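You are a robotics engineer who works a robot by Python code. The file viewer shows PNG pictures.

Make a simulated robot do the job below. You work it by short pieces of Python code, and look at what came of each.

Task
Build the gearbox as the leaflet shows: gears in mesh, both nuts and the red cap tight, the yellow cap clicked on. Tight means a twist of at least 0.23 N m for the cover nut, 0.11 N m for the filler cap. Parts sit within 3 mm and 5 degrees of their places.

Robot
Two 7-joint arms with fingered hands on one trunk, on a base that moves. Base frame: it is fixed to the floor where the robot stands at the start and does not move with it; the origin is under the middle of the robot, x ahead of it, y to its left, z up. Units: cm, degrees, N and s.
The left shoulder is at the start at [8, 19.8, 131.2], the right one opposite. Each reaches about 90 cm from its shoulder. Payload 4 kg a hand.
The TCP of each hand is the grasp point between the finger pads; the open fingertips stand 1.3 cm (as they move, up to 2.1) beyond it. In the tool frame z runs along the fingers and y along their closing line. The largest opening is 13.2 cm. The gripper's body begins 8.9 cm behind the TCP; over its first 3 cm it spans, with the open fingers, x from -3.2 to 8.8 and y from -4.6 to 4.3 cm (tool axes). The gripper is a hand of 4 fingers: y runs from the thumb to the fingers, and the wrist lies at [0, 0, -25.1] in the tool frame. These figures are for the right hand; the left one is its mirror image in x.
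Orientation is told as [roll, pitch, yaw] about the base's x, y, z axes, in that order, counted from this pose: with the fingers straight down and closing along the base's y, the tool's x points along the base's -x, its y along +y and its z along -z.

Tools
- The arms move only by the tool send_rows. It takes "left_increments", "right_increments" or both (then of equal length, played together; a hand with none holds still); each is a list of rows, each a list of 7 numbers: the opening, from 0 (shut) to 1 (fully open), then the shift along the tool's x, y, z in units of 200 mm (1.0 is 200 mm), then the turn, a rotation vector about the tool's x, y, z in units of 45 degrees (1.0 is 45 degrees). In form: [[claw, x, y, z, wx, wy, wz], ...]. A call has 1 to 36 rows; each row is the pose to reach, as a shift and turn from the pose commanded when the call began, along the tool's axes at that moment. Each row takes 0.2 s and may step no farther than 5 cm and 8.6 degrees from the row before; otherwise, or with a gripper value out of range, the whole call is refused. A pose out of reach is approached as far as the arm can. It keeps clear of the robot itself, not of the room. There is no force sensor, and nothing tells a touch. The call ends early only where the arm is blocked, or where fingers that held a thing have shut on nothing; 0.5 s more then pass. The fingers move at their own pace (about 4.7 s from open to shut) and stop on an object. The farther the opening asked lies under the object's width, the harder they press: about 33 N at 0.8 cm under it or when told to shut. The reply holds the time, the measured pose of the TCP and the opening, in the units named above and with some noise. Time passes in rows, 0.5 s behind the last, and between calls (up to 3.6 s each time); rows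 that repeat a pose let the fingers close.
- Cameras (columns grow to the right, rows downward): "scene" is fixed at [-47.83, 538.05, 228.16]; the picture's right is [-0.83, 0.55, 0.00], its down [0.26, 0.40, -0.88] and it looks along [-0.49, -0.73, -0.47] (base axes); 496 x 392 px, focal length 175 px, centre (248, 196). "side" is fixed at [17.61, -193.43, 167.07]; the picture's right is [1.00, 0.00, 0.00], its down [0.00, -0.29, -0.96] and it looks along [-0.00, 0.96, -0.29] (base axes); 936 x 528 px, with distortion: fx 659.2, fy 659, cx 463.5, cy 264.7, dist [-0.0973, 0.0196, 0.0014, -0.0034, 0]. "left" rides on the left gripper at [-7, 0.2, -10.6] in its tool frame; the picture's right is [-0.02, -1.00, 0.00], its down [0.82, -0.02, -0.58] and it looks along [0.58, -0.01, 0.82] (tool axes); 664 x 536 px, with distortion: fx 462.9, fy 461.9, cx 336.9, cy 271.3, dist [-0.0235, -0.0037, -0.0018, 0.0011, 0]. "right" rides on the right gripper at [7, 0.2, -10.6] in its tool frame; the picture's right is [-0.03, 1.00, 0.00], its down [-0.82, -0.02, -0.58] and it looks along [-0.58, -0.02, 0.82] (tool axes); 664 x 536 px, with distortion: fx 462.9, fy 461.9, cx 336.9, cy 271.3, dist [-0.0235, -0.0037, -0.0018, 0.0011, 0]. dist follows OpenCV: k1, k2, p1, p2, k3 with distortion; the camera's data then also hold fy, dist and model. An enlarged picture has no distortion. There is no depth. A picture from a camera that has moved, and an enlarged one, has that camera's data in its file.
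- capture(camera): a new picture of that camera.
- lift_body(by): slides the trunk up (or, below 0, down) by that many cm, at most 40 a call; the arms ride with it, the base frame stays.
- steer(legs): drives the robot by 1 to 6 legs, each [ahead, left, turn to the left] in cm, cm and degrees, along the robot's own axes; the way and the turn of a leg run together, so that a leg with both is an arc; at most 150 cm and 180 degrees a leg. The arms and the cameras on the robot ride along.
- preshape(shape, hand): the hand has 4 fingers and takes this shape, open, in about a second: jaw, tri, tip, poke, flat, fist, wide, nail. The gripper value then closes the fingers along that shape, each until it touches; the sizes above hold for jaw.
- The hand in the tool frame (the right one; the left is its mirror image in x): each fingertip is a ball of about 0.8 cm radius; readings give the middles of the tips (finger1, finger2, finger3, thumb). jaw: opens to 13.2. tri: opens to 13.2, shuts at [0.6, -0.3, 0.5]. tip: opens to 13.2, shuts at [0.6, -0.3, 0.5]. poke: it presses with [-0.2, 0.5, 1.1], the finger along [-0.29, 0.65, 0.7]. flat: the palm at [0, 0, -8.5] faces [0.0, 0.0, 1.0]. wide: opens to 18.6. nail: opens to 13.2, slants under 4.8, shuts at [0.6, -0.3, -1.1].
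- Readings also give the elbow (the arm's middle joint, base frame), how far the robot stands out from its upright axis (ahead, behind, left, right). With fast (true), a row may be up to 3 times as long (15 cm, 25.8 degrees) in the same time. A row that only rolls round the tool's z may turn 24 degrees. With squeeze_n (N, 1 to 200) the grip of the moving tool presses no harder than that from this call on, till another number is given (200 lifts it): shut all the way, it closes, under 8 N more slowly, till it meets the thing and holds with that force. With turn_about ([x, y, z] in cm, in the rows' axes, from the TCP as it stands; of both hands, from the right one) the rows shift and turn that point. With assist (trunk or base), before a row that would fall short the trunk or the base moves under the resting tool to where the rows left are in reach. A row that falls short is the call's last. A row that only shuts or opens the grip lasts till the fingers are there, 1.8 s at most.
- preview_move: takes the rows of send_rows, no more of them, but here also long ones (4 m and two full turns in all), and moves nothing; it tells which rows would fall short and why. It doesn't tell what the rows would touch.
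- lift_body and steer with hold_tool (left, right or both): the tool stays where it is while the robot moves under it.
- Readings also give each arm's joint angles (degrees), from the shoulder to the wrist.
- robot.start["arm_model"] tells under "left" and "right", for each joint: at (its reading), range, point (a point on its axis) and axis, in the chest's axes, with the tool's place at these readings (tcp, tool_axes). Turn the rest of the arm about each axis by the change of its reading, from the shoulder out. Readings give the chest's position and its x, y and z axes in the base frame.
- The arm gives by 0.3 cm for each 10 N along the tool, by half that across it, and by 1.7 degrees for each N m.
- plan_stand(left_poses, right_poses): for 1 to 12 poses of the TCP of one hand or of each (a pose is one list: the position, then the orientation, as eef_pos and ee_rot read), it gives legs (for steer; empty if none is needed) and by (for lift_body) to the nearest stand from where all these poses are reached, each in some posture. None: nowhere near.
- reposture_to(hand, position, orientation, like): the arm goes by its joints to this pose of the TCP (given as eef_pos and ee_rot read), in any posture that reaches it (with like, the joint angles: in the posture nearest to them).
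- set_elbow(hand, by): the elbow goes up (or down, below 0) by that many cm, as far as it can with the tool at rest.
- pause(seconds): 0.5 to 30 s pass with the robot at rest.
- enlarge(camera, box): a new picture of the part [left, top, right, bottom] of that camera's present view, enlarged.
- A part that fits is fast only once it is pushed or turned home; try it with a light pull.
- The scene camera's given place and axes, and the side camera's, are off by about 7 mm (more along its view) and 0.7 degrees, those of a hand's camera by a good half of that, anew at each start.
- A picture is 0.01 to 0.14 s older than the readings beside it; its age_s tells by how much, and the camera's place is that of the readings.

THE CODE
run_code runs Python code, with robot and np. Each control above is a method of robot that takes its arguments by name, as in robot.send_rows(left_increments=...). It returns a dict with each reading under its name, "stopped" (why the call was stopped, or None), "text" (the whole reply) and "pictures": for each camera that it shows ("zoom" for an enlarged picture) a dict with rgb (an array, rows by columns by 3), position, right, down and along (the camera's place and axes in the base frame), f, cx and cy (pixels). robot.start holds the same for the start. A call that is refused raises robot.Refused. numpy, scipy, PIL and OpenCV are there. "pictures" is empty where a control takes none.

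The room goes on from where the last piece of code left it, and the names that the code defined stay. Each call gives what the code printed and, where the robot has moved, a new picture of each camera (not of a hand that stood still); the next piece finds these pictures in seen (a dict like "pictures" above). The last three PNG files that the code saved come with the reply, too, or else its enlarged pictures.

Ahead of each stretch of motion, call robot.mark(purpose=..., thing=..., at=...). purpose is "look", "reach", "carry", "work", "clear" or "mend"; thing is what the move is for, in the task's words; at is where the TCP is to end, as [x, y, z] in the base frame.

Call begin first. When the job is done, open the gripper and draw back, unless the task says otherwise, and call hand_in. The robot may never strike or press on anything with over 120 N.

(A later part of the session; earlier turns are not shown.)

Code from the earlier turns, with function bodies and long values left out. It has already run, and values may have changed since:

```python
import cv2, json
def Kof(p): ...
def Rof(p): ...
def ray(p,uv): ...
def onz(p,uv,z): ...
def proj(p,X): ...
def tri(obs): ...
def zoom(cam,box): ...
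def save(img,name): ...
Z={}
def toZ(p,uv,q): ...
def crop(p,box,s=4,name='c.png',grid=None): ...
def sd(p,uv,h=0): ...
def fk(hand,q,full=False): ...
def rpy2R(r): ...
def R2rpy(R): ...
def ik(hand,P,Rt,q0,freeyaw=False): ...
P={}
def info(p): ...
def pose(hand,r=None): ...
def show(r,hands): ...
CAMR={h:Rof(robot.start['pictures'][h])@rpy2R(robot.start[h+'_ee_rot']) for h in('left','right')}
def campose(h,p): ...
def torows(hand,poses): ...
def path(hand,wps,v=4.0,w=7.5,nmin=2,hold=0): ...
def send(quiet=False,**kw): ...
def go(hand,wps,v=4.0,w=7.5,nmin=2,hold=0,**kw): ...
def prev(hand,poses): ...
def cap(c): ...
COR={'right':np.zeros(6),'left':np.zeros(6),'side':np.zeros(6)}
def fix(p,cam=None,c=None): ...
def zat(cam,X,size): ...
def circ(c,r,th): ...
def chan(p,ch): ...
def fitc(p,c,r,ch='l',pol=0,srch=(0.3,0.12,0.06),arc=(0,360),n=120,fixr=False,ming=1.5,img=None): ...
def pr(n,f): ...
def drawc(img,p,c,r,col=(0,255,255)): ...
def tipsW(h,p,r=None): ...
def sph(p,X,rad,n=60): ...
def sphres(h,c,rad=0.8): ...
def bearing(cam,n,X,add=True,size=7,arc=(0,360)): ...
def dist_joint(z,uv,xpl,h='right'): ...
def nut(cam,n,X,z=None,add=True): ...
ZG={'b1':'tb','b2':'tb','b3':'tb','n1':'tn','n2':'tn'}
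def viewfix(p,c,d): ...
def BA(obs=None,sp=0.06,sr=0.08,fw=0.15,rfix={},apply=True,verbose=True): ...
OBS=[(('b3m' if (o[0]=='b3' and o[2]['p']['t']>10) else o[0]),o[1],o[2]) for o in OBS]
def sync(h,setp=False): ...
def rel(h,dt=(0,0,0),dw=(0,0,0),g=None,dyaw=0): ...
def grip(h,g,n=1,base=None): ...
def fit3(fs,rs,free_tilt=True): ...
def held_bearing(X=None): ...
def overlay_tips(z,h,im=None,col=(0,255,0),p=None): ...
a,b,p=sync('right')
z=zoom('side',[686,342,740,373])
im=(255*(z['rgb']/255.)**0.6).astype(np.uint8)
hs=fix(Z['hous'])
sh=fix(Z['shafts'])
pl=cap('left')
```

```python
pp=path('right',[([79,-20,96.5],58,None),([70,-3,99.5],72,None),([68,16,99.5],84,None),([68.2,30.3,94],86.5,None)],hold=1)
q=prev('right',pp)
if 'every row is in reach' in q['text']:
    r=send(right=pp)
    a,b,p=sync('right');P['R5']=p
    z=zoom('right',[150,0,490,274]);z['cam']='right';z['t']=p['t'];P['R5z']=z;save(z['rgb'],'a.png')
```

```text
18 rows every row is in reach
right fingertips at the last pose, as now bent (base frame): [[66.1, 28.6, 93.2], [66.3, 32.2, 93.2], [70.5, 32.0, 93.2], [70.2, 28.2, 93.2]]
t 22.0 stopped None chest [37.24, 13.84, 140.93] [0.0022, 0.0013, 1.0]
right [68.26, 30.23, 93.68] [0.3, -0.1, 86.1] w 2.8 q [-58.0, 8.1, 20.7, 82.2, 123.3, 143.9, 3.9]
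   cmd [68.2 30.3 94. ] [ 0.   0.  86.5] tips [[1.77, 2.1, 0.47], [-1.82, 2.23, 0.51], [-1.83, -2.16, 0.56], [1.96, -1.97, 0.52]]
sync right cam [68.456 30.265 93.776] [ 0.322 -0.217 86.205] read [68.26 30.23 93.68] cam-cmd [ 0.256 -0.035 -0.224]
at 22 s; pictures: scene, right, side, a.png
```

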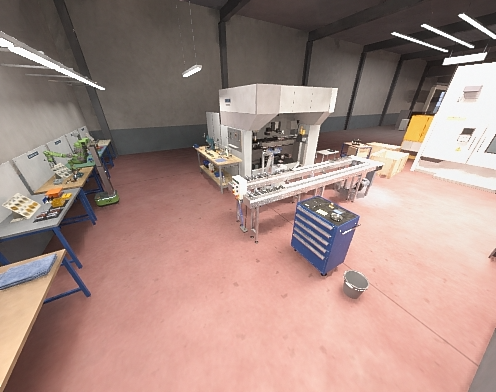

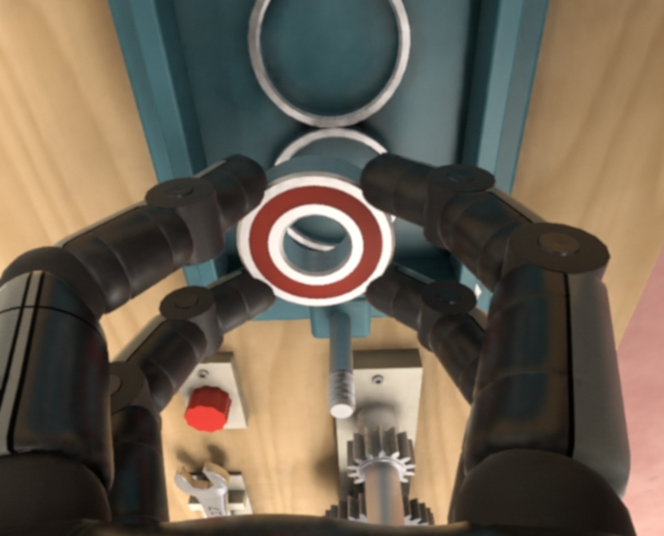

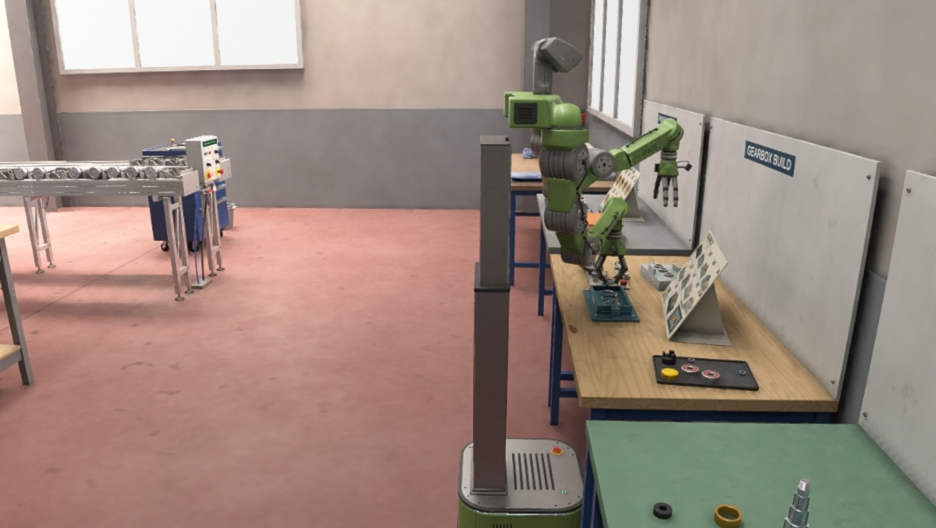

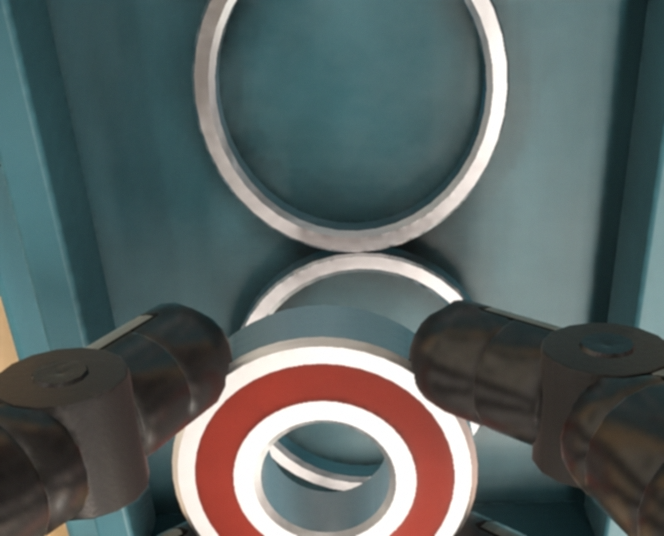

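```python
def ring(cam,n,X,z=None,arc=(0,360),r0=2.78,srch=(0.4,0.15,0.06),add=True,size=8):
    z=z or zat(cam,X,size);im=z['rgb'].copy()
    f=fitc(z,X,r0,'r',-1,srch=srch,img=im,ming=4,arc=arc);pr(n,f)
    if add: OBS.append((n,'ro',f))
    return f,im
ZG.update(s_in='ts',s_mid='ts',s_out='ts')
z=P['R5z'];X=onz(fix(z),(352,82),87.2)
f,im1=ring('right','s_mid',X,z,arc=(-30,210))
ims=[]
for n,uv,arc in(('s_in',(332,266),(0,360)),('s_mid',(326,264),(0,360))):
    f,im=ring('left',n,onz(fix(P[n]),uv,87.2),P[n],arc=arc);ims.append(im)
f,im=ring('left','s_out',f['c']+[-0.35,-6,0],P['s_out'],arc=(-110,70));ims.append(im)
save(np.vstack([np.hstack([im1,ims[0]]),np.hstack(ims[1:])]),'a.png')
hb,im=held_bearing();a,b,p=sync('right');Xh=a+b@hb[0]
P['hL']=zat('left',Xh+[0,3,-2],16);P['hS']=zat('side',Xh+[0,0,-2],10)
P['R5b']=zoom('right',[170,330,430,536]);P['R5b'].update(cam='right',t=p['t'])
P['L5b']=zoom('left',[290,160,470,330]);P['L5b'].update(cam='left',t=p['t'])
save(np.hstack([P['hL']['rgb'],P['R5b']['rgb'],P['L5b']['rgb']]),'b.png');save(P['hS']['rgb'],'c.png')
```

```text
s_mid [67.585 25.901 87.2  ] r 2.903 rms 0.0060 n 102
s_in [67.63  31.057 87.2  ] r 2.739 rms 0.0086 n 110
s_mid [67.337 25.476 87.2  ] r 2.783 rms 0.0105 n 92
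s_out [66.896 19.365 87.2  ] r 2.829 rms 0.0143 n 88
sync right cam [68.456 30.265 93.776] [ 0.322 -0.217 86.205] read [68.26 30.23 93.68] cam-cmd [ 0.256 -0.035 -0.224]
held [68.368 30.259 93.676] r 2.024 rms 0.0035 n 120
in tool (array([ 0.094,  0.095, -0.025]), array([-0.135, -0.112]), np.float64(0.001673275784473442))
sync right cam [68.456 30.265 93.776] [ 0.322 -0.217 86.205] read [68.26 30.23 93.68] cam-cmd [ 0.256 -0.035 -0.224]
at 22 s; pictures: a.png, b.png, c.png
```

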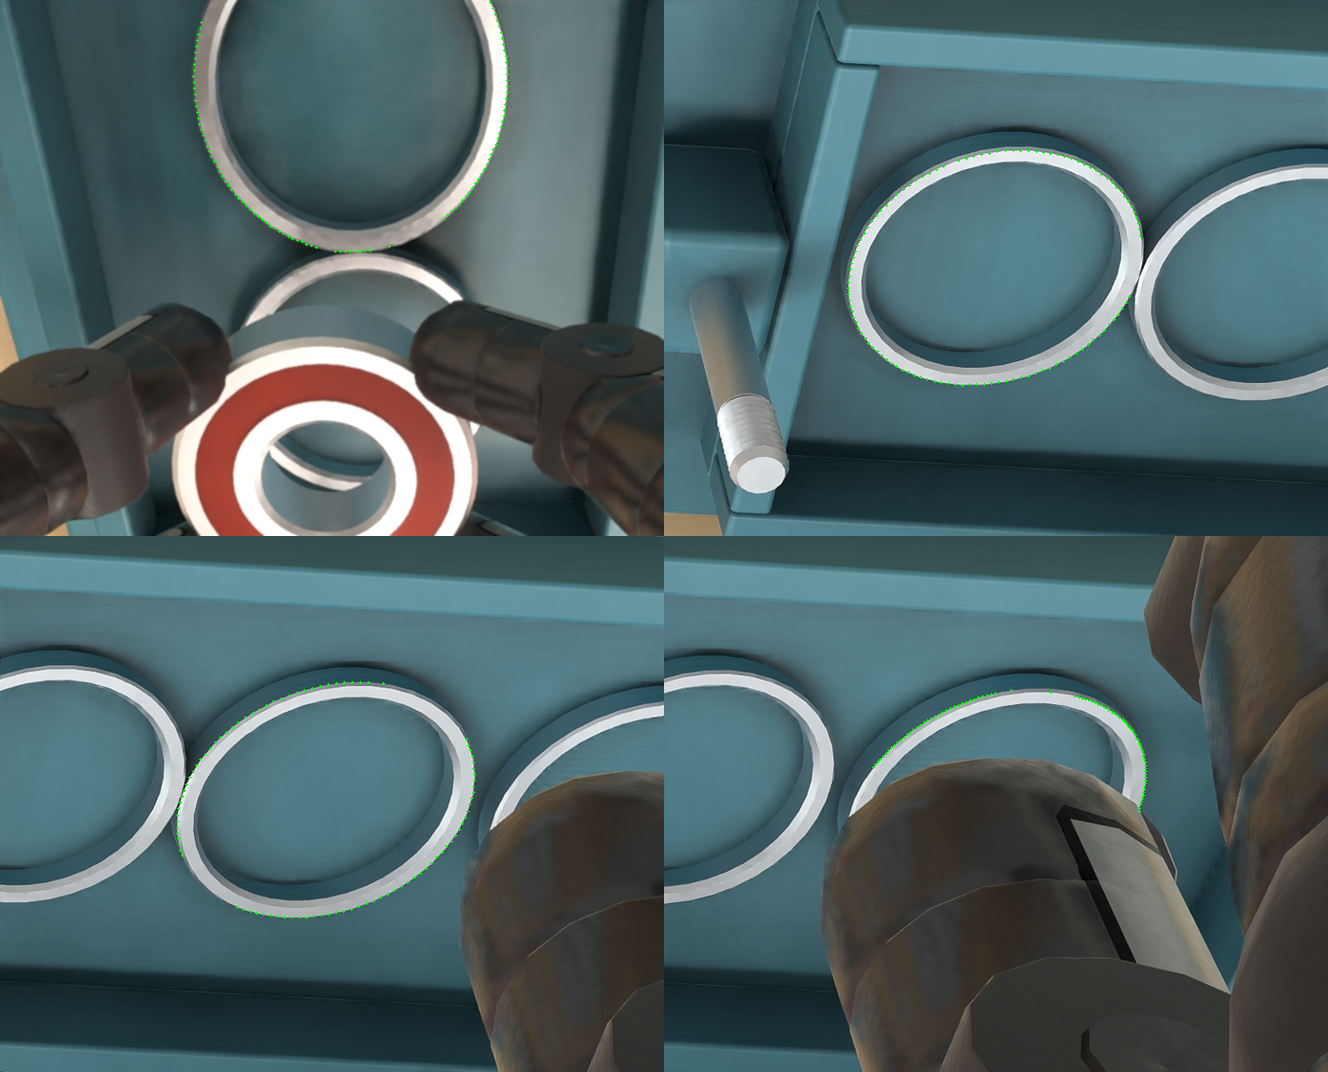

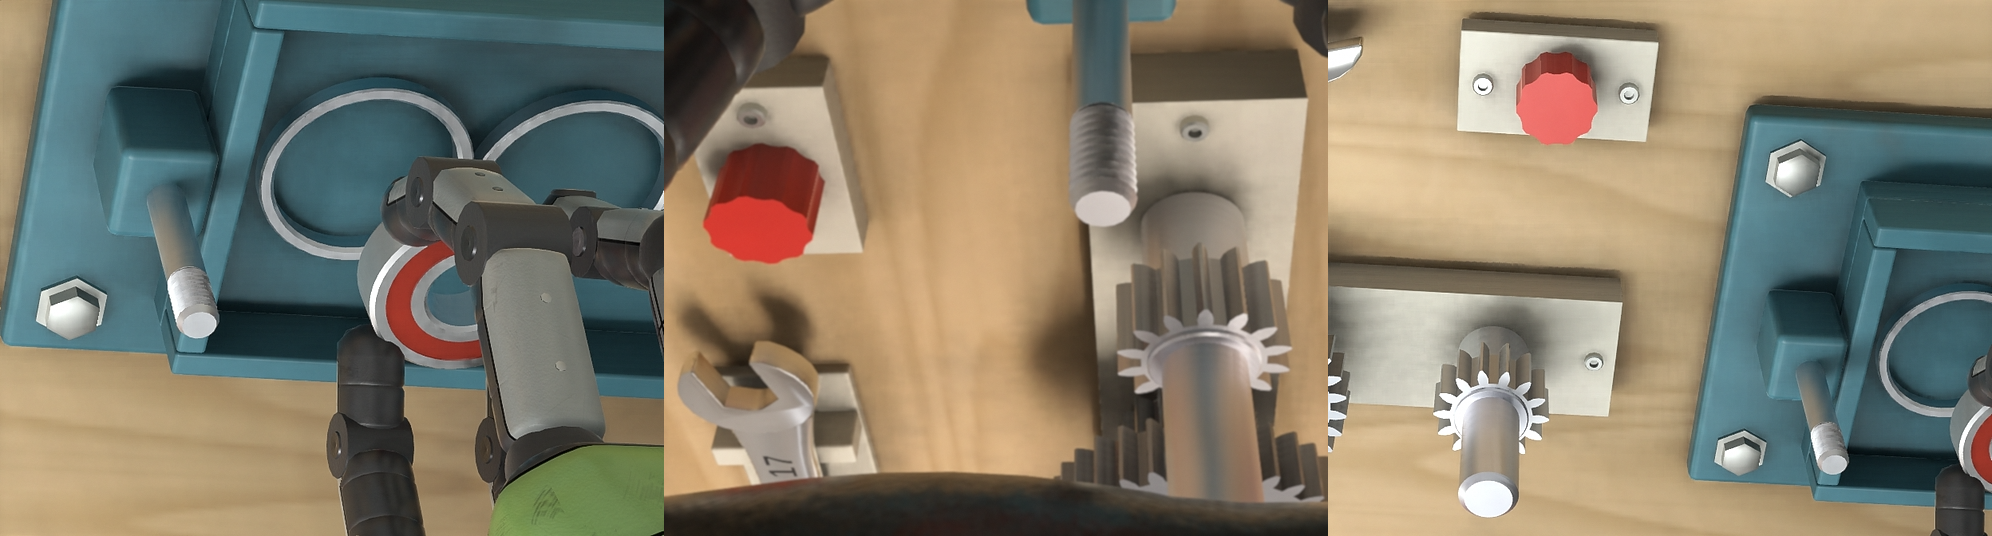

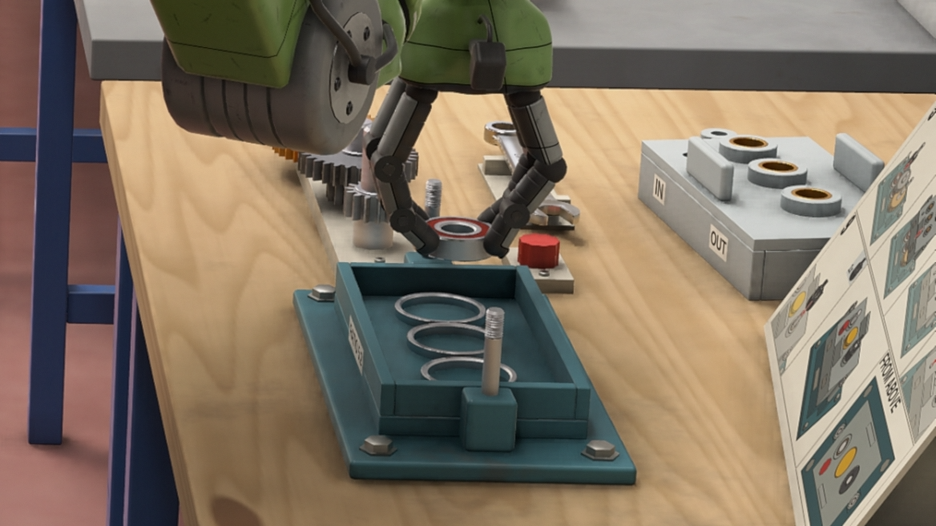

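```python
def pt(n,z,uv,zz,s=6e-4):
    OBS.append((n,'pt',dict(c=onz(fix(z),uv,zz),r=0.,uv=np.array([uv],float),p=z,s=s)))
OBS=[o for o in OBS if not(o[1]=='ro' and o[2]['p']['cam']=='left')]
for k in Z: Z[k]['t']=0
Rb,Lb,hL,hS=P['R5b'],P['L5b'],P['hL'],P['hS']
pt('studF',Z['shafts'],(442,372),94.8,2e-4);pt('studF',Lb,(504,464),94.8);pt('studF',hL,(198,323),94.8);pt('studF',P['s_in'],(97,473),94.8);pt('studF',Rb,(439,208),94.8)
pt('red',Z['shafts'],(675,502),88.2,2e-4);pt('red',Lb,(229,109),88.2);pt('red',Rb,(95,229),88.2,1e-3)
pt('scA',hS,(544,271),86.6,2e-4);pt('scA',Lb,(301,95),86.6);pt('scA',Rb,(87,117),86.6,1e-3)
pt('scB',hS,(378,259),87,2e-4);pt('scB',Lb,(266,363),87);pt('scB',Rb,(531,130),87,1e-3)
ims=[]
f,im=ring('left','s_in',onz(fix(hL),(366,173),88.2),hL,arc=(-90,170),r0=2.72);
f=fitc(hL,onz(fix(hL),(462,299),93.8),2.0,'red',-1,srch=(0.4,0.15,0.06),arc=(40,190),img=im,ming=5);pr('heldL',f);OBS.append(('h22','bo',f))
f=fitc(hL,f['c'],1.414,'red',1,srch=(0.15,0.06),arc=(40,180),img=im,ming=5);pr('heldL',f);OBS.append(('h22','bi',f));ims.append(im)
for n,uv,arc in(('s_in',(332,266),(100,270)),('s_mid',(326,264),(100,290))):
    f,im=ring('left',n,onz(fix(P[n]),uv,88.2),P[n],arc=arc,r0=2.72)
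im=hS['rgb'].copy()
f=fitc(hS,onz(fix(hS),(458,228),93.8),2.0,'red',-1,srch=(0.25,0.15),img=im,ming=3);pr('heldS',f);f['s']=3e-4;OBS.append(('h22','bo',f))
for n,uv,arc in(('s_in',(440,307),(0,360)),('s_mid',(454,339),(0,360)),('s_out',(469,373),(-20,200))):
    f=fitc(hS,onz(fix(hS),uv,88.2),2.75,'r',-1,srch=(0.25,0.15),img=im,ming=4,arc=arc);pr(n,f);f['s']=3e-4;OBS.append((n,'roS',f))
save(im,'c.png');save(ims[0],'b.png')
f,im=bearing('right','h22',Xh)
E=BA(rfix={'bo':2.0},sp=0.08)
z=P['R5z'];im=z['rgb'].copy();drawc(im,z,E['s_in']-E['v']['right',22.0][:3],E['r']['ro']);save(im,'a.png')
for h in('left','right'):print(h,CAMR[h].T@COR[h][:3])
```

```text
s_in [68.564 31.534 88.2  ] r 2.699 rms 0.0076 n 88
heldL [69.086 30.591 93.8  ] r 1.929 rms 0.0025 n 120
heldL [69.094 30.577 93.8  ] r 1.370 rms 0.0020 n 120
s_in [68.364 31.422 88.2  ] r 2.698 rms 0.0035 n 120
s_mid [68.034 25.943 88.2  ] r 2.694 rms 0.0036 n 108
heldS [68.    31.897 93.8  ] r 2.086 rms 0.0263 n 67
s_in [67.539 33.14  88.2  ] r 2.876 rms 0.0629 n 96
s_mid [67.282 27.387 88.2  ] r 2.859 rms 0.0460 n 91
s_out [66.892 21.27  88.2  ] r 2.784 rms 0.0199 n 76
h22 [68.354 30.18  93.801] r 2.003 rms 0.0034 n 120
('c', 'left') [ 0.052  0.309 -0.08   0.02   0.155  0.035] +- [0.101 0.085 0.136 0.138 0.151 0.127]
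('c', 'right') [ 0.784  0.185 -0.941 -0.217 -0.249  0.129] +- [0.057 0.065 0.11  0.06  0.092 0.117]
('c', 'side') [-1.817 -0.62  -0.647 -0.403  0.089  0.019] +- [0.426 0.266 0.335 0.058 0.102 0.077]
('v', ('left', 22.0)) [-0.063 -0.063  0.015 -0.034  0.052 -0.043] 
('v', ('right', 10.8)) [ 0.048 -0.09  -0.161  0.047  0.023  0.036] 
('v', ('right', 12.5)) [ 0.038 -0.033  0.05   0.015  0.015 -0.006] 
('v', ('right', 22.0)) [-0.04   0.056  0.053 -0.109 -0.08  -0.036] 
('xy', 'b1') [ 79.215 -28.463] +- [0.069 0.072]
('xy', 'b2') [ 86.538 -26.91 ] +- [0.069 0.072]
('xy', 'b3') [ 86.448 -33.77 ] +- [0.073 0.073]
('xy', 'b3m') [ 83.776 -32.34 ] +- [0.072 0.072]
('xy', 'h22') [68.356 30.315] +- [0.079 0.087]
('xy', 'n1') [ 81.85  -21.654] +- [0.068 0.072]
('xy', 'n2') [ 93.741 -30.216] +- [0.073 0.077]
('xy', 'red') [77.269 45.706] +- [0.096 0.099]
('xy', 's_in') [67.894 31.378] +- [0.083 0.091]
('xy', 's_mid') [67.546 25.843] +- [0.079 0.09 ]
('xy', 's_out') [67.131 19.813] +- [0.077 0.092]
('xy', 'scA') [77.126 43.294] +- [0.094 0.099]
('xy', 'scB') [66.648 44.153] +- [0.096 0.102]
('xy', 'studF') [68.21  36.941] +- [0.084 0.087]
('z', 'h22') [93.619] +- [0.114]
('z', 'red') [87.696] +- [0.122]
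('z', 'scA') [86.368] +- [0.123]
('z', 'scB') [86.892] +- [0.124]
('z', 'studF') [94.493] +- [0.115]
('z', 'tb') [86.87] +- [0.117]
('z', 'tn') [86.269] +- [0.118]
('z', 'ts') [88.095] +- [0.118]
('r', 'bi') [1.413] +- [0.002]
('r', 'bo') [1.998] +- [0.002]
('r', 'nh') [0.53] +- [0.001]
('r', 'pt') [-0.] +- [1.]
('r', 'ro') [2.733] +- [0.004]
('r', 'roS') [2.792] +- [0.011]
rms 0.41403833749895125
left [ 0.204 -0.056 -0.244]
right [ 0.37   0.796 -0.875]
at 22 s; pictures: c.png, b.png, a.png
```

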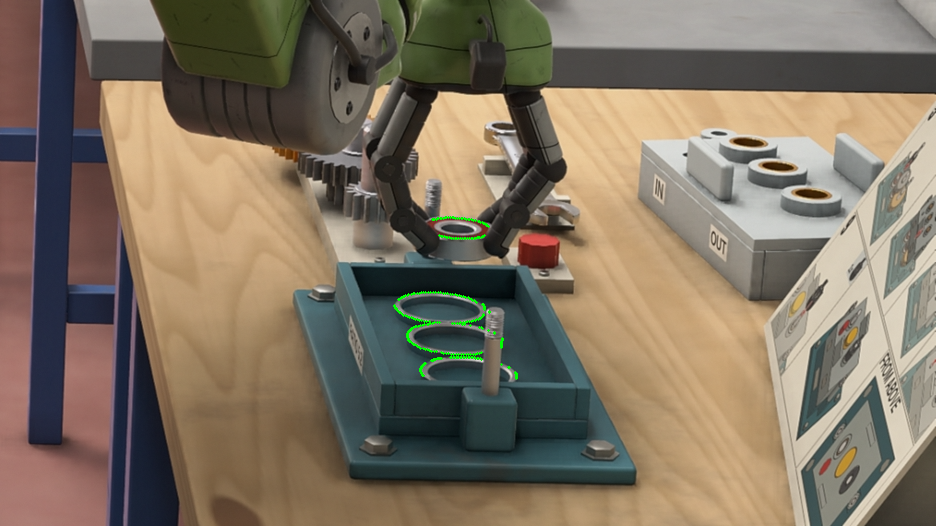

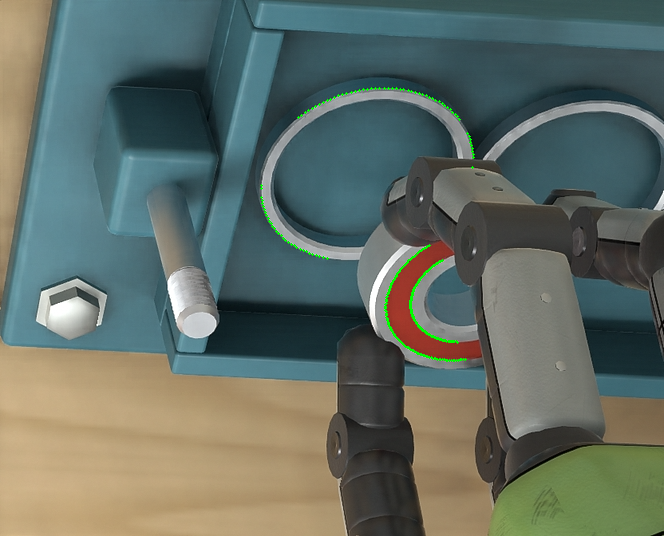

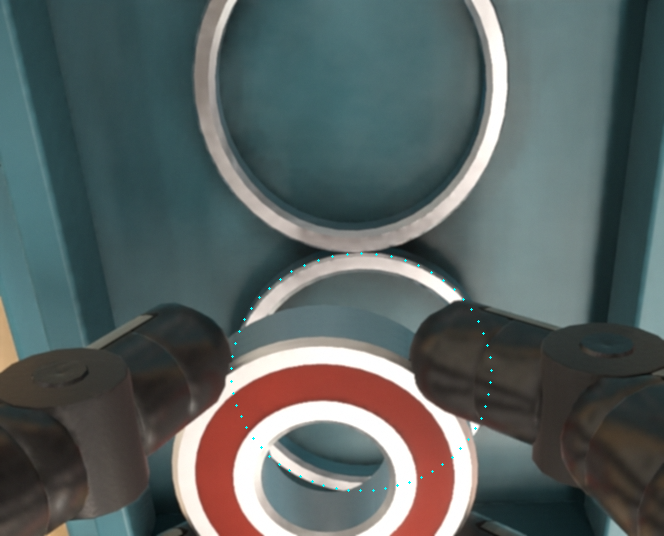

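```python
d=E['s_in']-E['h22'];d[2]+=1.4+0.4
w=rel('right',dw=d);w[1][0]-=0.2;w[1][1]+=0.1
robot.mark(purpose='carry',thing='bearing',at=[67.9,31.4,89.1])
r=go('right',[w],v=1.5,hold=1)
hb,im=held_bearing();a,b,p=sync('right');Xh=a+b@hb[0]
f,im=bearing('right','h%d'%p['t'],Xh)
z=zoom('right',[130,30,510,337]);z.update(cam='right',t=p['t']);P['R6z']=z
hL=zat('left',Xh+[0,0,-1],9);hS=zat('side',Xh+[0,0,-1],10)
save(np.hstack([z['rgb'],hL['rgb']]),'a.png');save(hS['rgb'],'c.png')
```

```text
t 23.5 stopped None chest [37.24, 13.85, 140.93] [0.0021, 0.0014, 1.0]
right [67.74, 31.35, 90.08] [-0.2, 0.2, 86.7] w 2.8 q [-59.8, 11.2, 14.1, 79.8, 130.7, 132.9, 13.0]
   cmd [67.738 31.363 90.275] [-0.2  0.1 86.5] tips [[1.77, 2.1, 0.47], [-1.82, 2.23, 0.51], [-1.83, -2.16, 0.56], [1.96, -1.97, 0.52]]
sync right cam [67.7   31.466 90.23 ] [-0.018  0.165 86.732] read [67.74 31.35 90.08] cam-cmd [-0.037  0.104 -0.046]
held [67.608 31.417 90.13 ] r 1.978 rms 0.0022 n 120
in tool (array([-0.021,  0.081,  0.218]), array([-0.049, -0.143]), np.float64(0.0014585361222142215))
sync right cam [67.7   31.466 90.23 ] [-0.018  0.165 86.732] read [67.74 31.35 90.08] cam-cmd [-0.037  0.104 -0.046]
h23 [67.623 31.491 90.012] r 1.998 rms 0.0023 n 120
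at 24 s; pictures: scene, right, side, a.png, c.png
```

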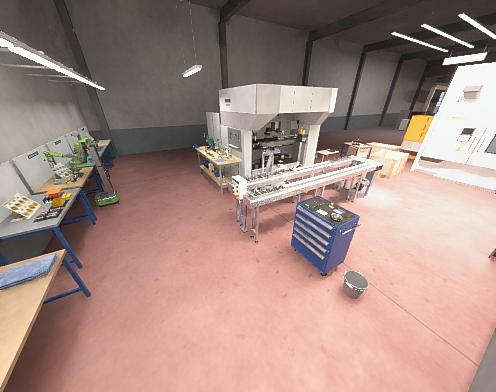

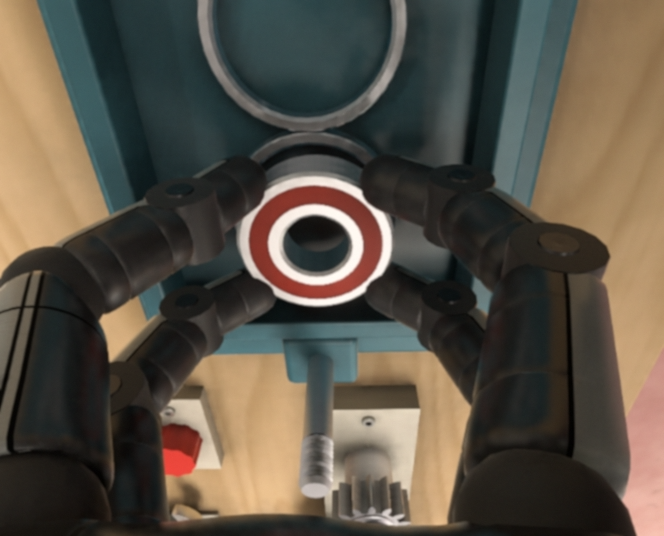

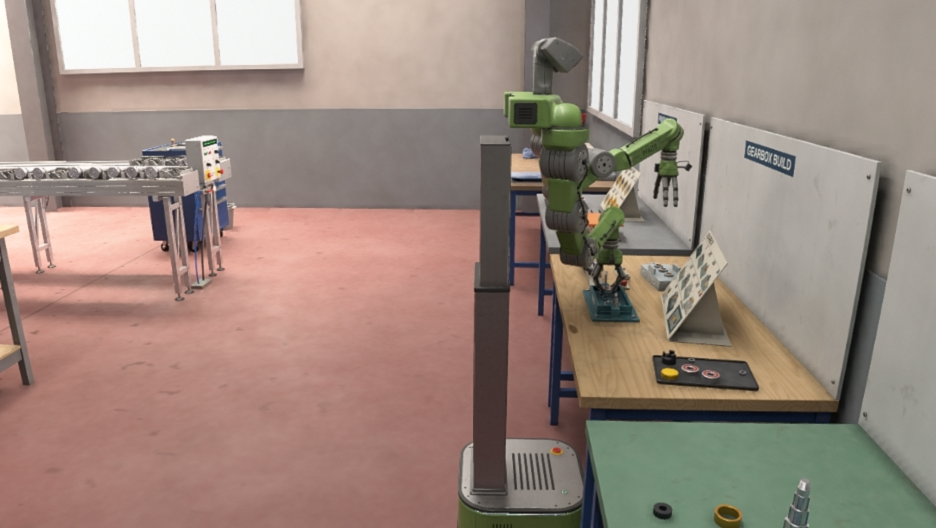

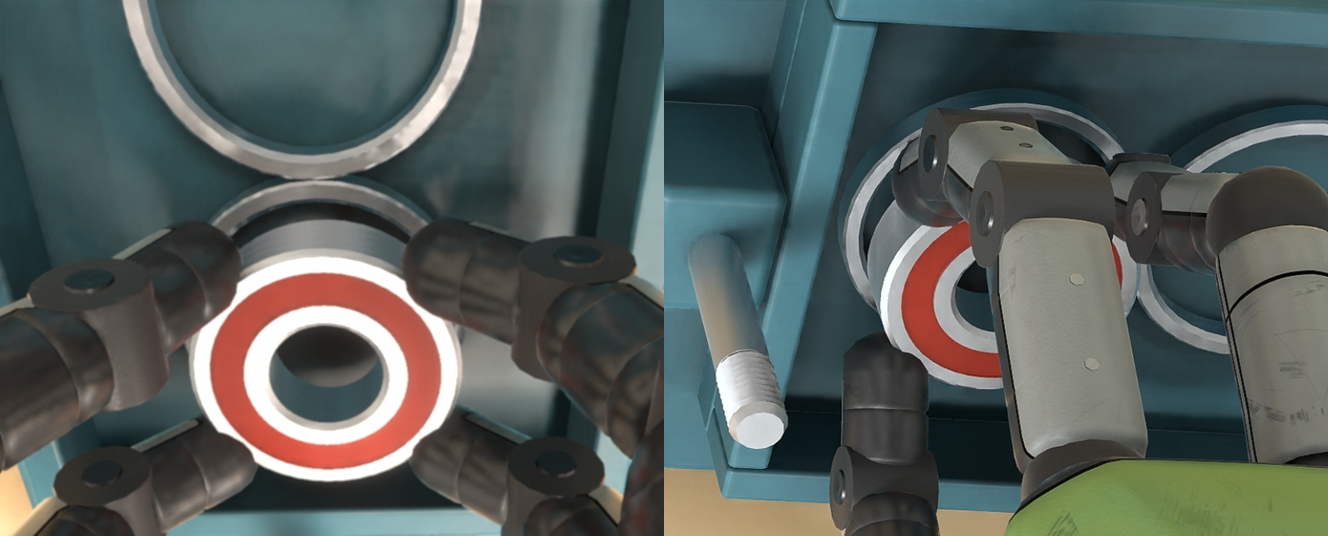

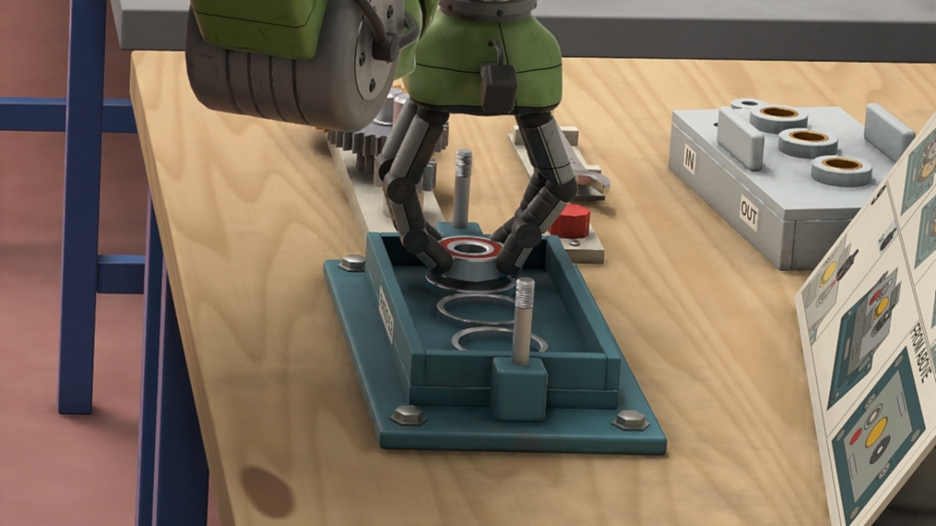

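```python
hn='h%d'%p['t']
f,im=ring('right','s_mid',E['s_mid'],z,arc=(5,175),r0=2.73,srch=(0.25,0.12,0.05))
f=fitc(z,E['s_in'],2.73,'r',-1,srch=(0.2,0.08),arc=(228,305),img=im,ming=2,fixr=True,n=40);pr('s_in',f);OBS.append(('s_in','ro',f))
f,im2=ring('left','s_in',E['s_in'],hL,arc=[(-80,0),(50,140)],r0=2.73,srch=(0.25,0.12,0.05))
for rr,k,pol in((2.0,'bo',-1),(1.414,'bi',1)):
    f=fitc(hL,Xh,rr,'red',pol,srch=(0.3,0.15,0.06),arc=(40,175),img=im2,ming=5);pr('heldL',f);OBS.append((hn,k,f))
pt('studF',hL,(762-664,429),94.5)
zz=zat('right',E['studF'],3);f=fitc(zz,E['studF'],0.38,'l',-1,srch=(0.25,0.1,0.05));pr('stud',f);pt('studF',zz,proj(fix(zz),f['c']),94.5)
im3=zz['rgb'].copy();drawc(im3,zz,f['c'],f['r'])
save(np.hstack([im,im2,im3]),'a.png')
E=BA(rfix={'bo':2.0},sp=0.08);print('offset',E['s_in']-E[hn])
```

```text
s_mid [67.419 25.895 88.095] r 2.726 rms 0.0079 n 100
s_in [67.748 31.367 88.095] r 2.730 rms 0.0056 n 39
s_in [67.99  31.41  88.095] r 2.746 rms 0.0068 n 37
heldL [67.873 31.544 90.012] r 1.971 rms 0.0023 n 120
heldL [67.877 31.539 90.012] r 1.394 rms 0.0027 n 119
stud [68.096 37.05  94.493] r 0.402 rms 0.0028 n 97
('c', 'left') [-0.004  0.349  0.026  0.014  0.236  0.019] +- [0.096 0.082 0.124 0.11  0.136 0.119]
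('c', 'right') [ 0.755  0.182 -0.909 -0.21  -0.25   0.181] +- [0.056 0.064 0.106 0.054 0.087 0.109]
('c', 'side') [-2.103 -0.794 -1.204 -0.44   0.117  0.016] +- [0.419 0.258 0.325 0.055 0.096 0.076]
('v', ('left', 22.0)) [-0.018 -0.026  0.051 -0.055  0.03  -0.066] 
('v', ('left', 23.5)) [-0.016  0.028  0.038 -0.033  0.034 -0.003] 
('v', ('right', 22.0)) [-0.08   0.079  0.077 -0.094 -0.051 -0.037] 
('v', ('right', 23.5)) [ 0.074  0.007  0.003 -0.032 -0.003 -0.027] 
('xy', 'b1') [ 79.238 -28.494] +- [0.068 0.073]
('xy', 'b2') [ 86.559 -26.947] +- [0.068 0.073]
('xy', 'b3') [ 86.462 -33.803] +- [0.072 0.074]
('xy', 'b3m') [ 83.797 -32.372] +- [0.071 0.073]
('xy', 'h22') [68.339 30.349] +- [0.071 0.075]
('xy', 'h23') [67.73  31.496] +- [0.072 0.076]
('xy', 'n1') [ 81.876 -21.691] +- [0.067 0.073]
('xy', 'n2') [ 93.753 -30.256] +- [0.072 0.078]
('xy', 'red') [77.25  45.728] +- [0.085 0.087]
('xy', 's_in') [67.855 31.385] +- [0.072 0.077]
('xy', 's_mid') [67.521 25.887] +- [0.071 0.077]
('xy', 's_out') [67.103 19.85 ] +- [0.07 0.08]
('xy', 'scA') [77.106 43.318] +- [0.082 0.087]
('xy', 'scB') [66.629 44.185] +- [0.084 0.089]
('xy', 'studF') [68.201 36.963] +- [0.074 0.075]
('z', 'h22') [93.621] +- [0.107]
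('z', 'h23') [89.993] +- [0.109]
('z', 'red') [87.689] +- [0.113]
('z', 'scA') [86.356] +- [0.114]
('z', 'scB') [86.881] +- [0.115]
('z', 'studF') [94.509] +- [0.107]
('z', 'tb') [86.838] +- [0.115]
('z', 'tn') [86.238] +- [0.116]
('z', 'ts') [88.069] +- [0.11]
('r', 'bi') [1.412] +- [0.002]
('r', 'bo') [1.997] +- [0.003]
('r', 'nh') [0.529] +- [0.001]
('r', 'pt') [-0.] +- [1.]
('r', 'ro') [2.737] +- [0.004]
('r', 'roS') [2.8] +- [0.011]
rms 0.514277827335731
offset [ 0.126 -0.112 -1.924]
at 24 s; pictures: a.png
```

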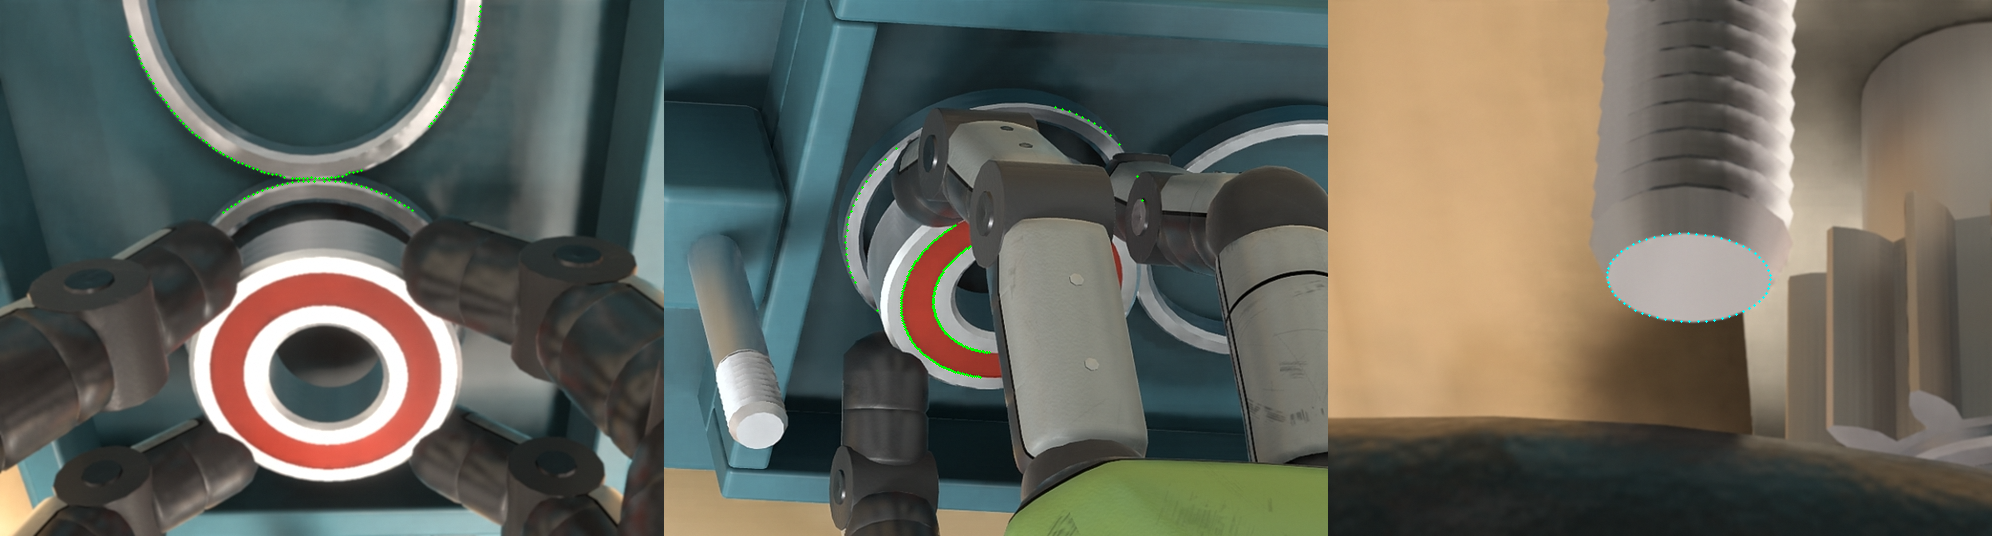

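```python
r=go('right',[rel('right',dw=(0.12,-0.11,-0.3)),rel('right',dw=(0.12,-0.11,-1.05))],v=0.45,hold=1)
def seatcheck(seat,others):
    a,b,p=sync('right');hb,im=held_bearing(E[seat]+[0,0,0.9]);Xh=a+b@hb[0]
    z=zoom('right',[110,0,530,339]);z.update(cam='right',t=p['t']);im=z['rgb'].copy()
    for n,arc in others:
        f=fitc(z,E[n],2.737,'r',-1,srch=(0.3,0.12,0.05),img=im,ming=3,arc=arc);o=fit3([f],[2.737],False);X=a+b@o[0]
        print(n,X,'bearing rel. seat',Xh-X+E[n]-E[seat])
    print('bearing',Xh)
    save(np.hstack([im,zat('left',E[seat]+[0,0,.5],9)['rgb']]),'a.png')
seatcheck('s_in',[('s_mid',(5,175))])
```

```text
t 25.0 stopped None chest [36.97, 13.72, 141.09] [0.0008, 0.0006, 1.0]
right [67.93, 31.32, 89.34] [0.0, 0.0, 86.5] w 2.83 q [-59.3, 11.8, 12.9, 79.0, 132.7, 130.4, 14.3]
   cmd [67.858 31.253 89.225] [-0.2  0.1 86.5] tips [[1.86, 2.11, 0.34], [-1.82, 2.2, 0.35], [-1.83, -2.1, 0.43], [1.96, -1.97, 0.52]]
sync right cam [67.933 31.451 89.436] [ 0.117 -0.135 86.535] read [67.93 31.32 89.34] cam-cmd [0.075 0.199 0.211]
sync right cam [67.933 31.451 89.436] [ 0.117 -0.135 86.535] read [67.93 31.32 89.34] cam-cmd [0.075 0.199 0.211]
held [67.902 31.658 88.969] r 2.043 rms 0.0022 n 120
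in tool (array([-0.043,  0.063,  0.213]), array([ 0.206, -0.294]), np.float64(0.0015691767033557122))
s_mid [67.491 25.944 87.997] bearing rel. seat [0.047 0.057 1.227]
bearing [67.872 31.499 89.223]
at 25 s; pictures: scene, right, side, a.png
```

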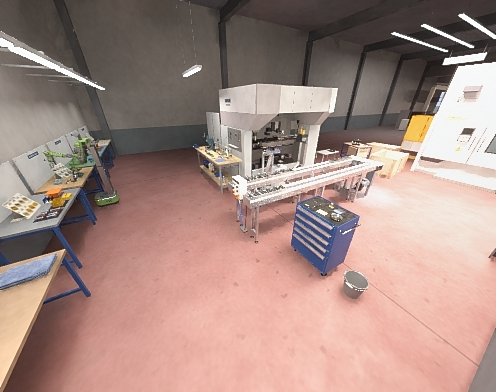

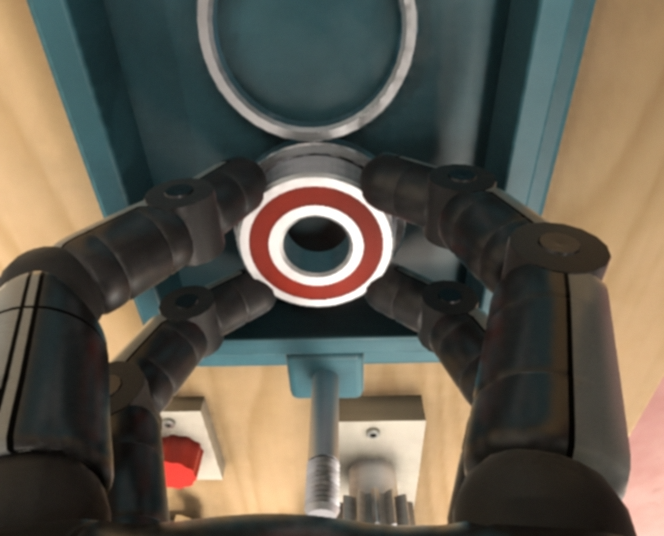

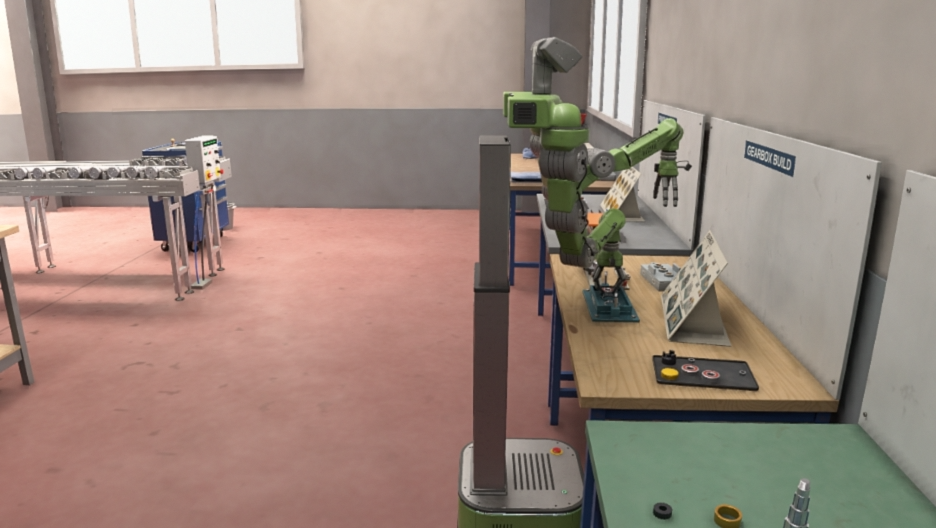

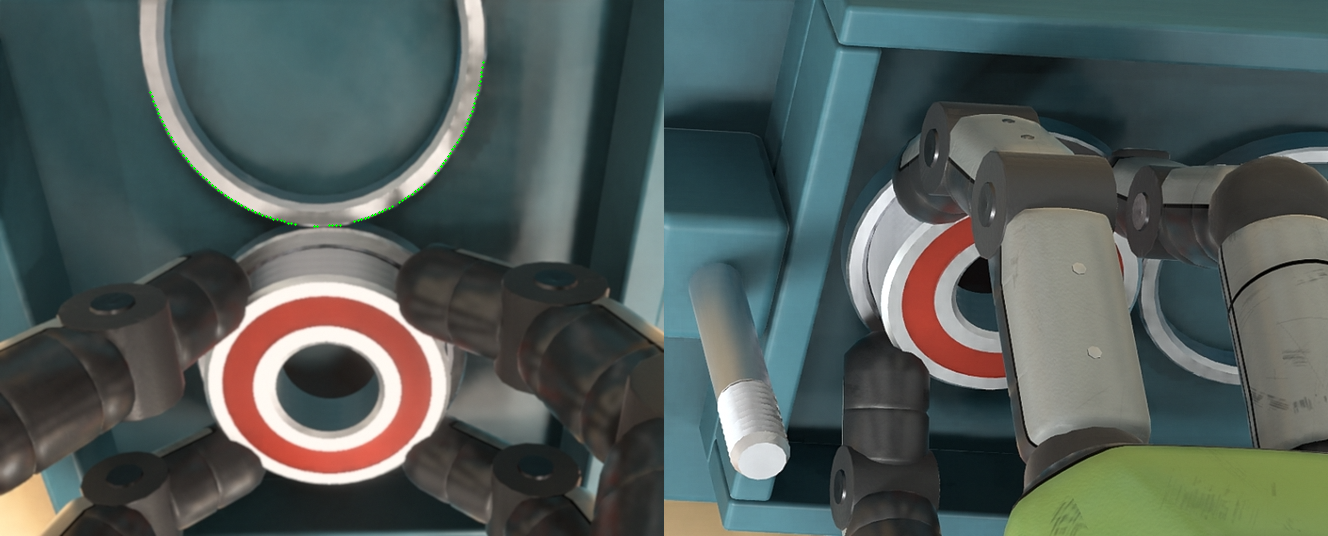

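```python
robot.mark(purpose='carry',thing='bearing',at=[67.9,31.4,89.5])
r=go('right',[rel('right',dw=(0,0,0.3),g=4.3)],nmin=3,hold=2)
seatcheck('s_in',[('s_mid',(5,175))])
```

```text
t 26.8 stopped None chest [37.16, 13.8, 141.07] [0.002, 0.0015, 1.0]
right [68.1, 31.11, 89.23] [-0.2, 0.2, 86.6] w 4.39 q [-59.3, 11.3, 13.1, 79.3, 132.3, 130.5, 14.1]
   cmd [67.858 31.253 89.525] [-0.2  0.1 86.5] tips [[1.86, 2.93, 0.55], [-1.74, 3.06, 0.56], [-1.8, -2.92, 0.49], [1.75, -2.89, 0.53]]
sync right cam [68.025 31.235 89.34 ] [-0.066  0.167 86.687] read [68.1  31.11 89.23] cam-cmd [ 0.167 -0.017 -0.186]
sync right cam [68.025 31.235 89.34 ] [-0.066  0.167 86.687] read [68.1  31.11 89.23] cam-cmd [ 0.167 -0.017 -0.186]
held [67.884 31.398 88.969] r 1.982 rms 0.0023 n 120
in tool (array([-0.215,  0.144,  0.46 ]), array([0.048, 0.032]), np.float64(0.001491968110544675))
s_mid [67.522 25.925 88.036] bearing rel. seat [0.037 0.033 0.843]
bearing [67.894 31.456 88.879]
at 27 s; pictures: scene, right, side, a.png
```

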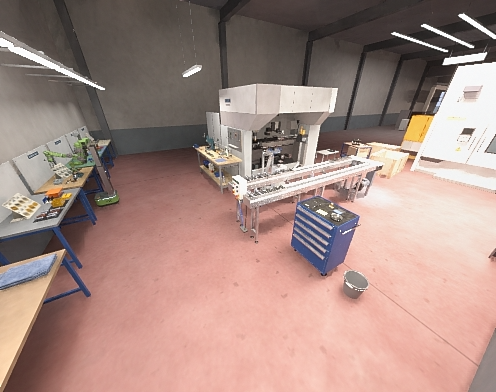

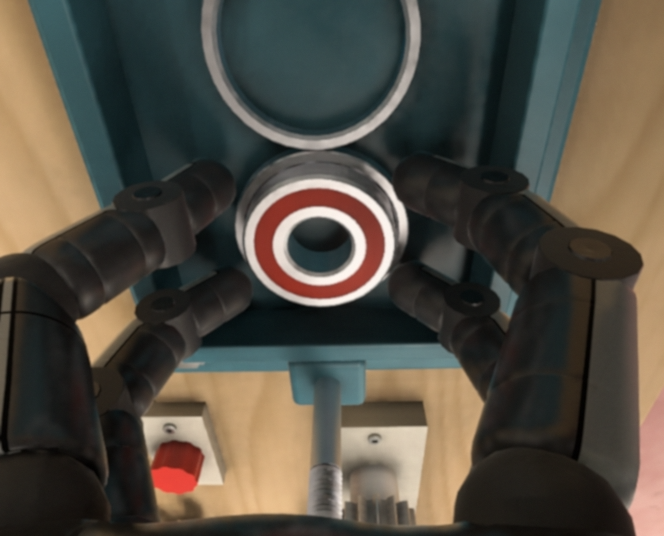

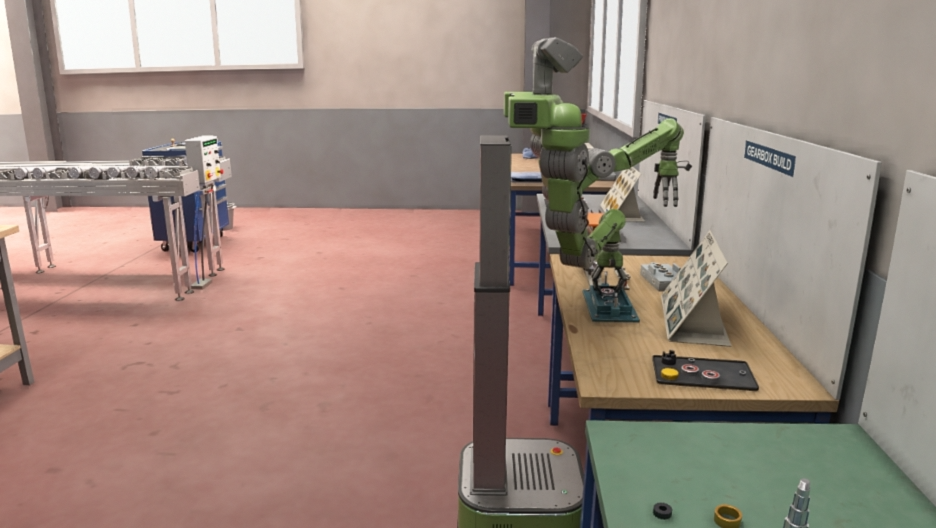

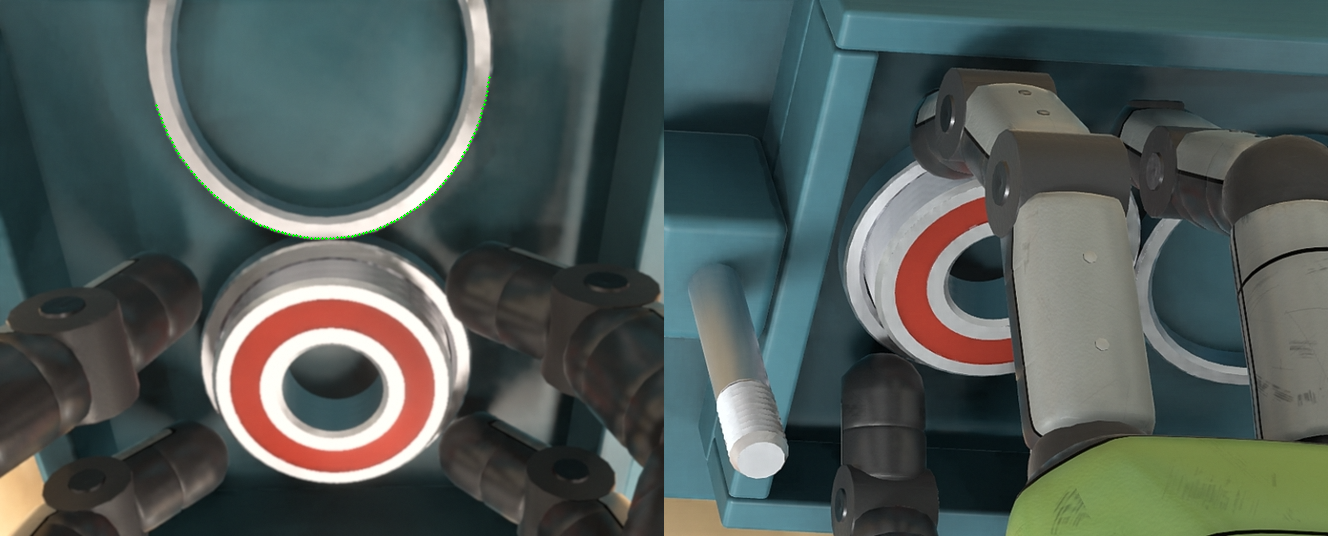

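```python
z=zat('right',E['s_mid']+[0,2.4,0],3.5);im=(255*(z['rgb']/255.)**0.6).astype(np.uint8)
c0=np.array([67.522,25.925,88.036])
def arcs(im,z,c,r,col,a0=0,a1=360,n=90):
    for u in proj(fix(z),circ(c,r,np.radians(np.linspace(a0,a1,n)))):
        if np.all(np.abs(u)<5000): cv2.circle(im,(int(round(u[0])),int(round(u[1]))),1,col,-1)
arcs(im,z,c0,2.737,(0,255,0));arcs(im,z,c0-[0,0,.2],2.39,(255,255,0));arcs(im,z,c0-[0,0,.6],2.39,(255,0,0))
z2=zat('right',E['s_in']+[0,0.3,0.4],3.5);im2=(255*(z2['rgb']/255.)**0.5).astype(np.uint8)
c1=np.array([67.894,31.456,88.879]);arcs(im2,z2,c1-[0,0,1.4],1.0,(255,0,0),n=40)
z3=zat('left',E['s_in']+[0,2,0.3],4);
save(np.hstack([im,im2,z3['rgb']]),'a.png')
```

```text
at 27 s; pictures: a.png
```

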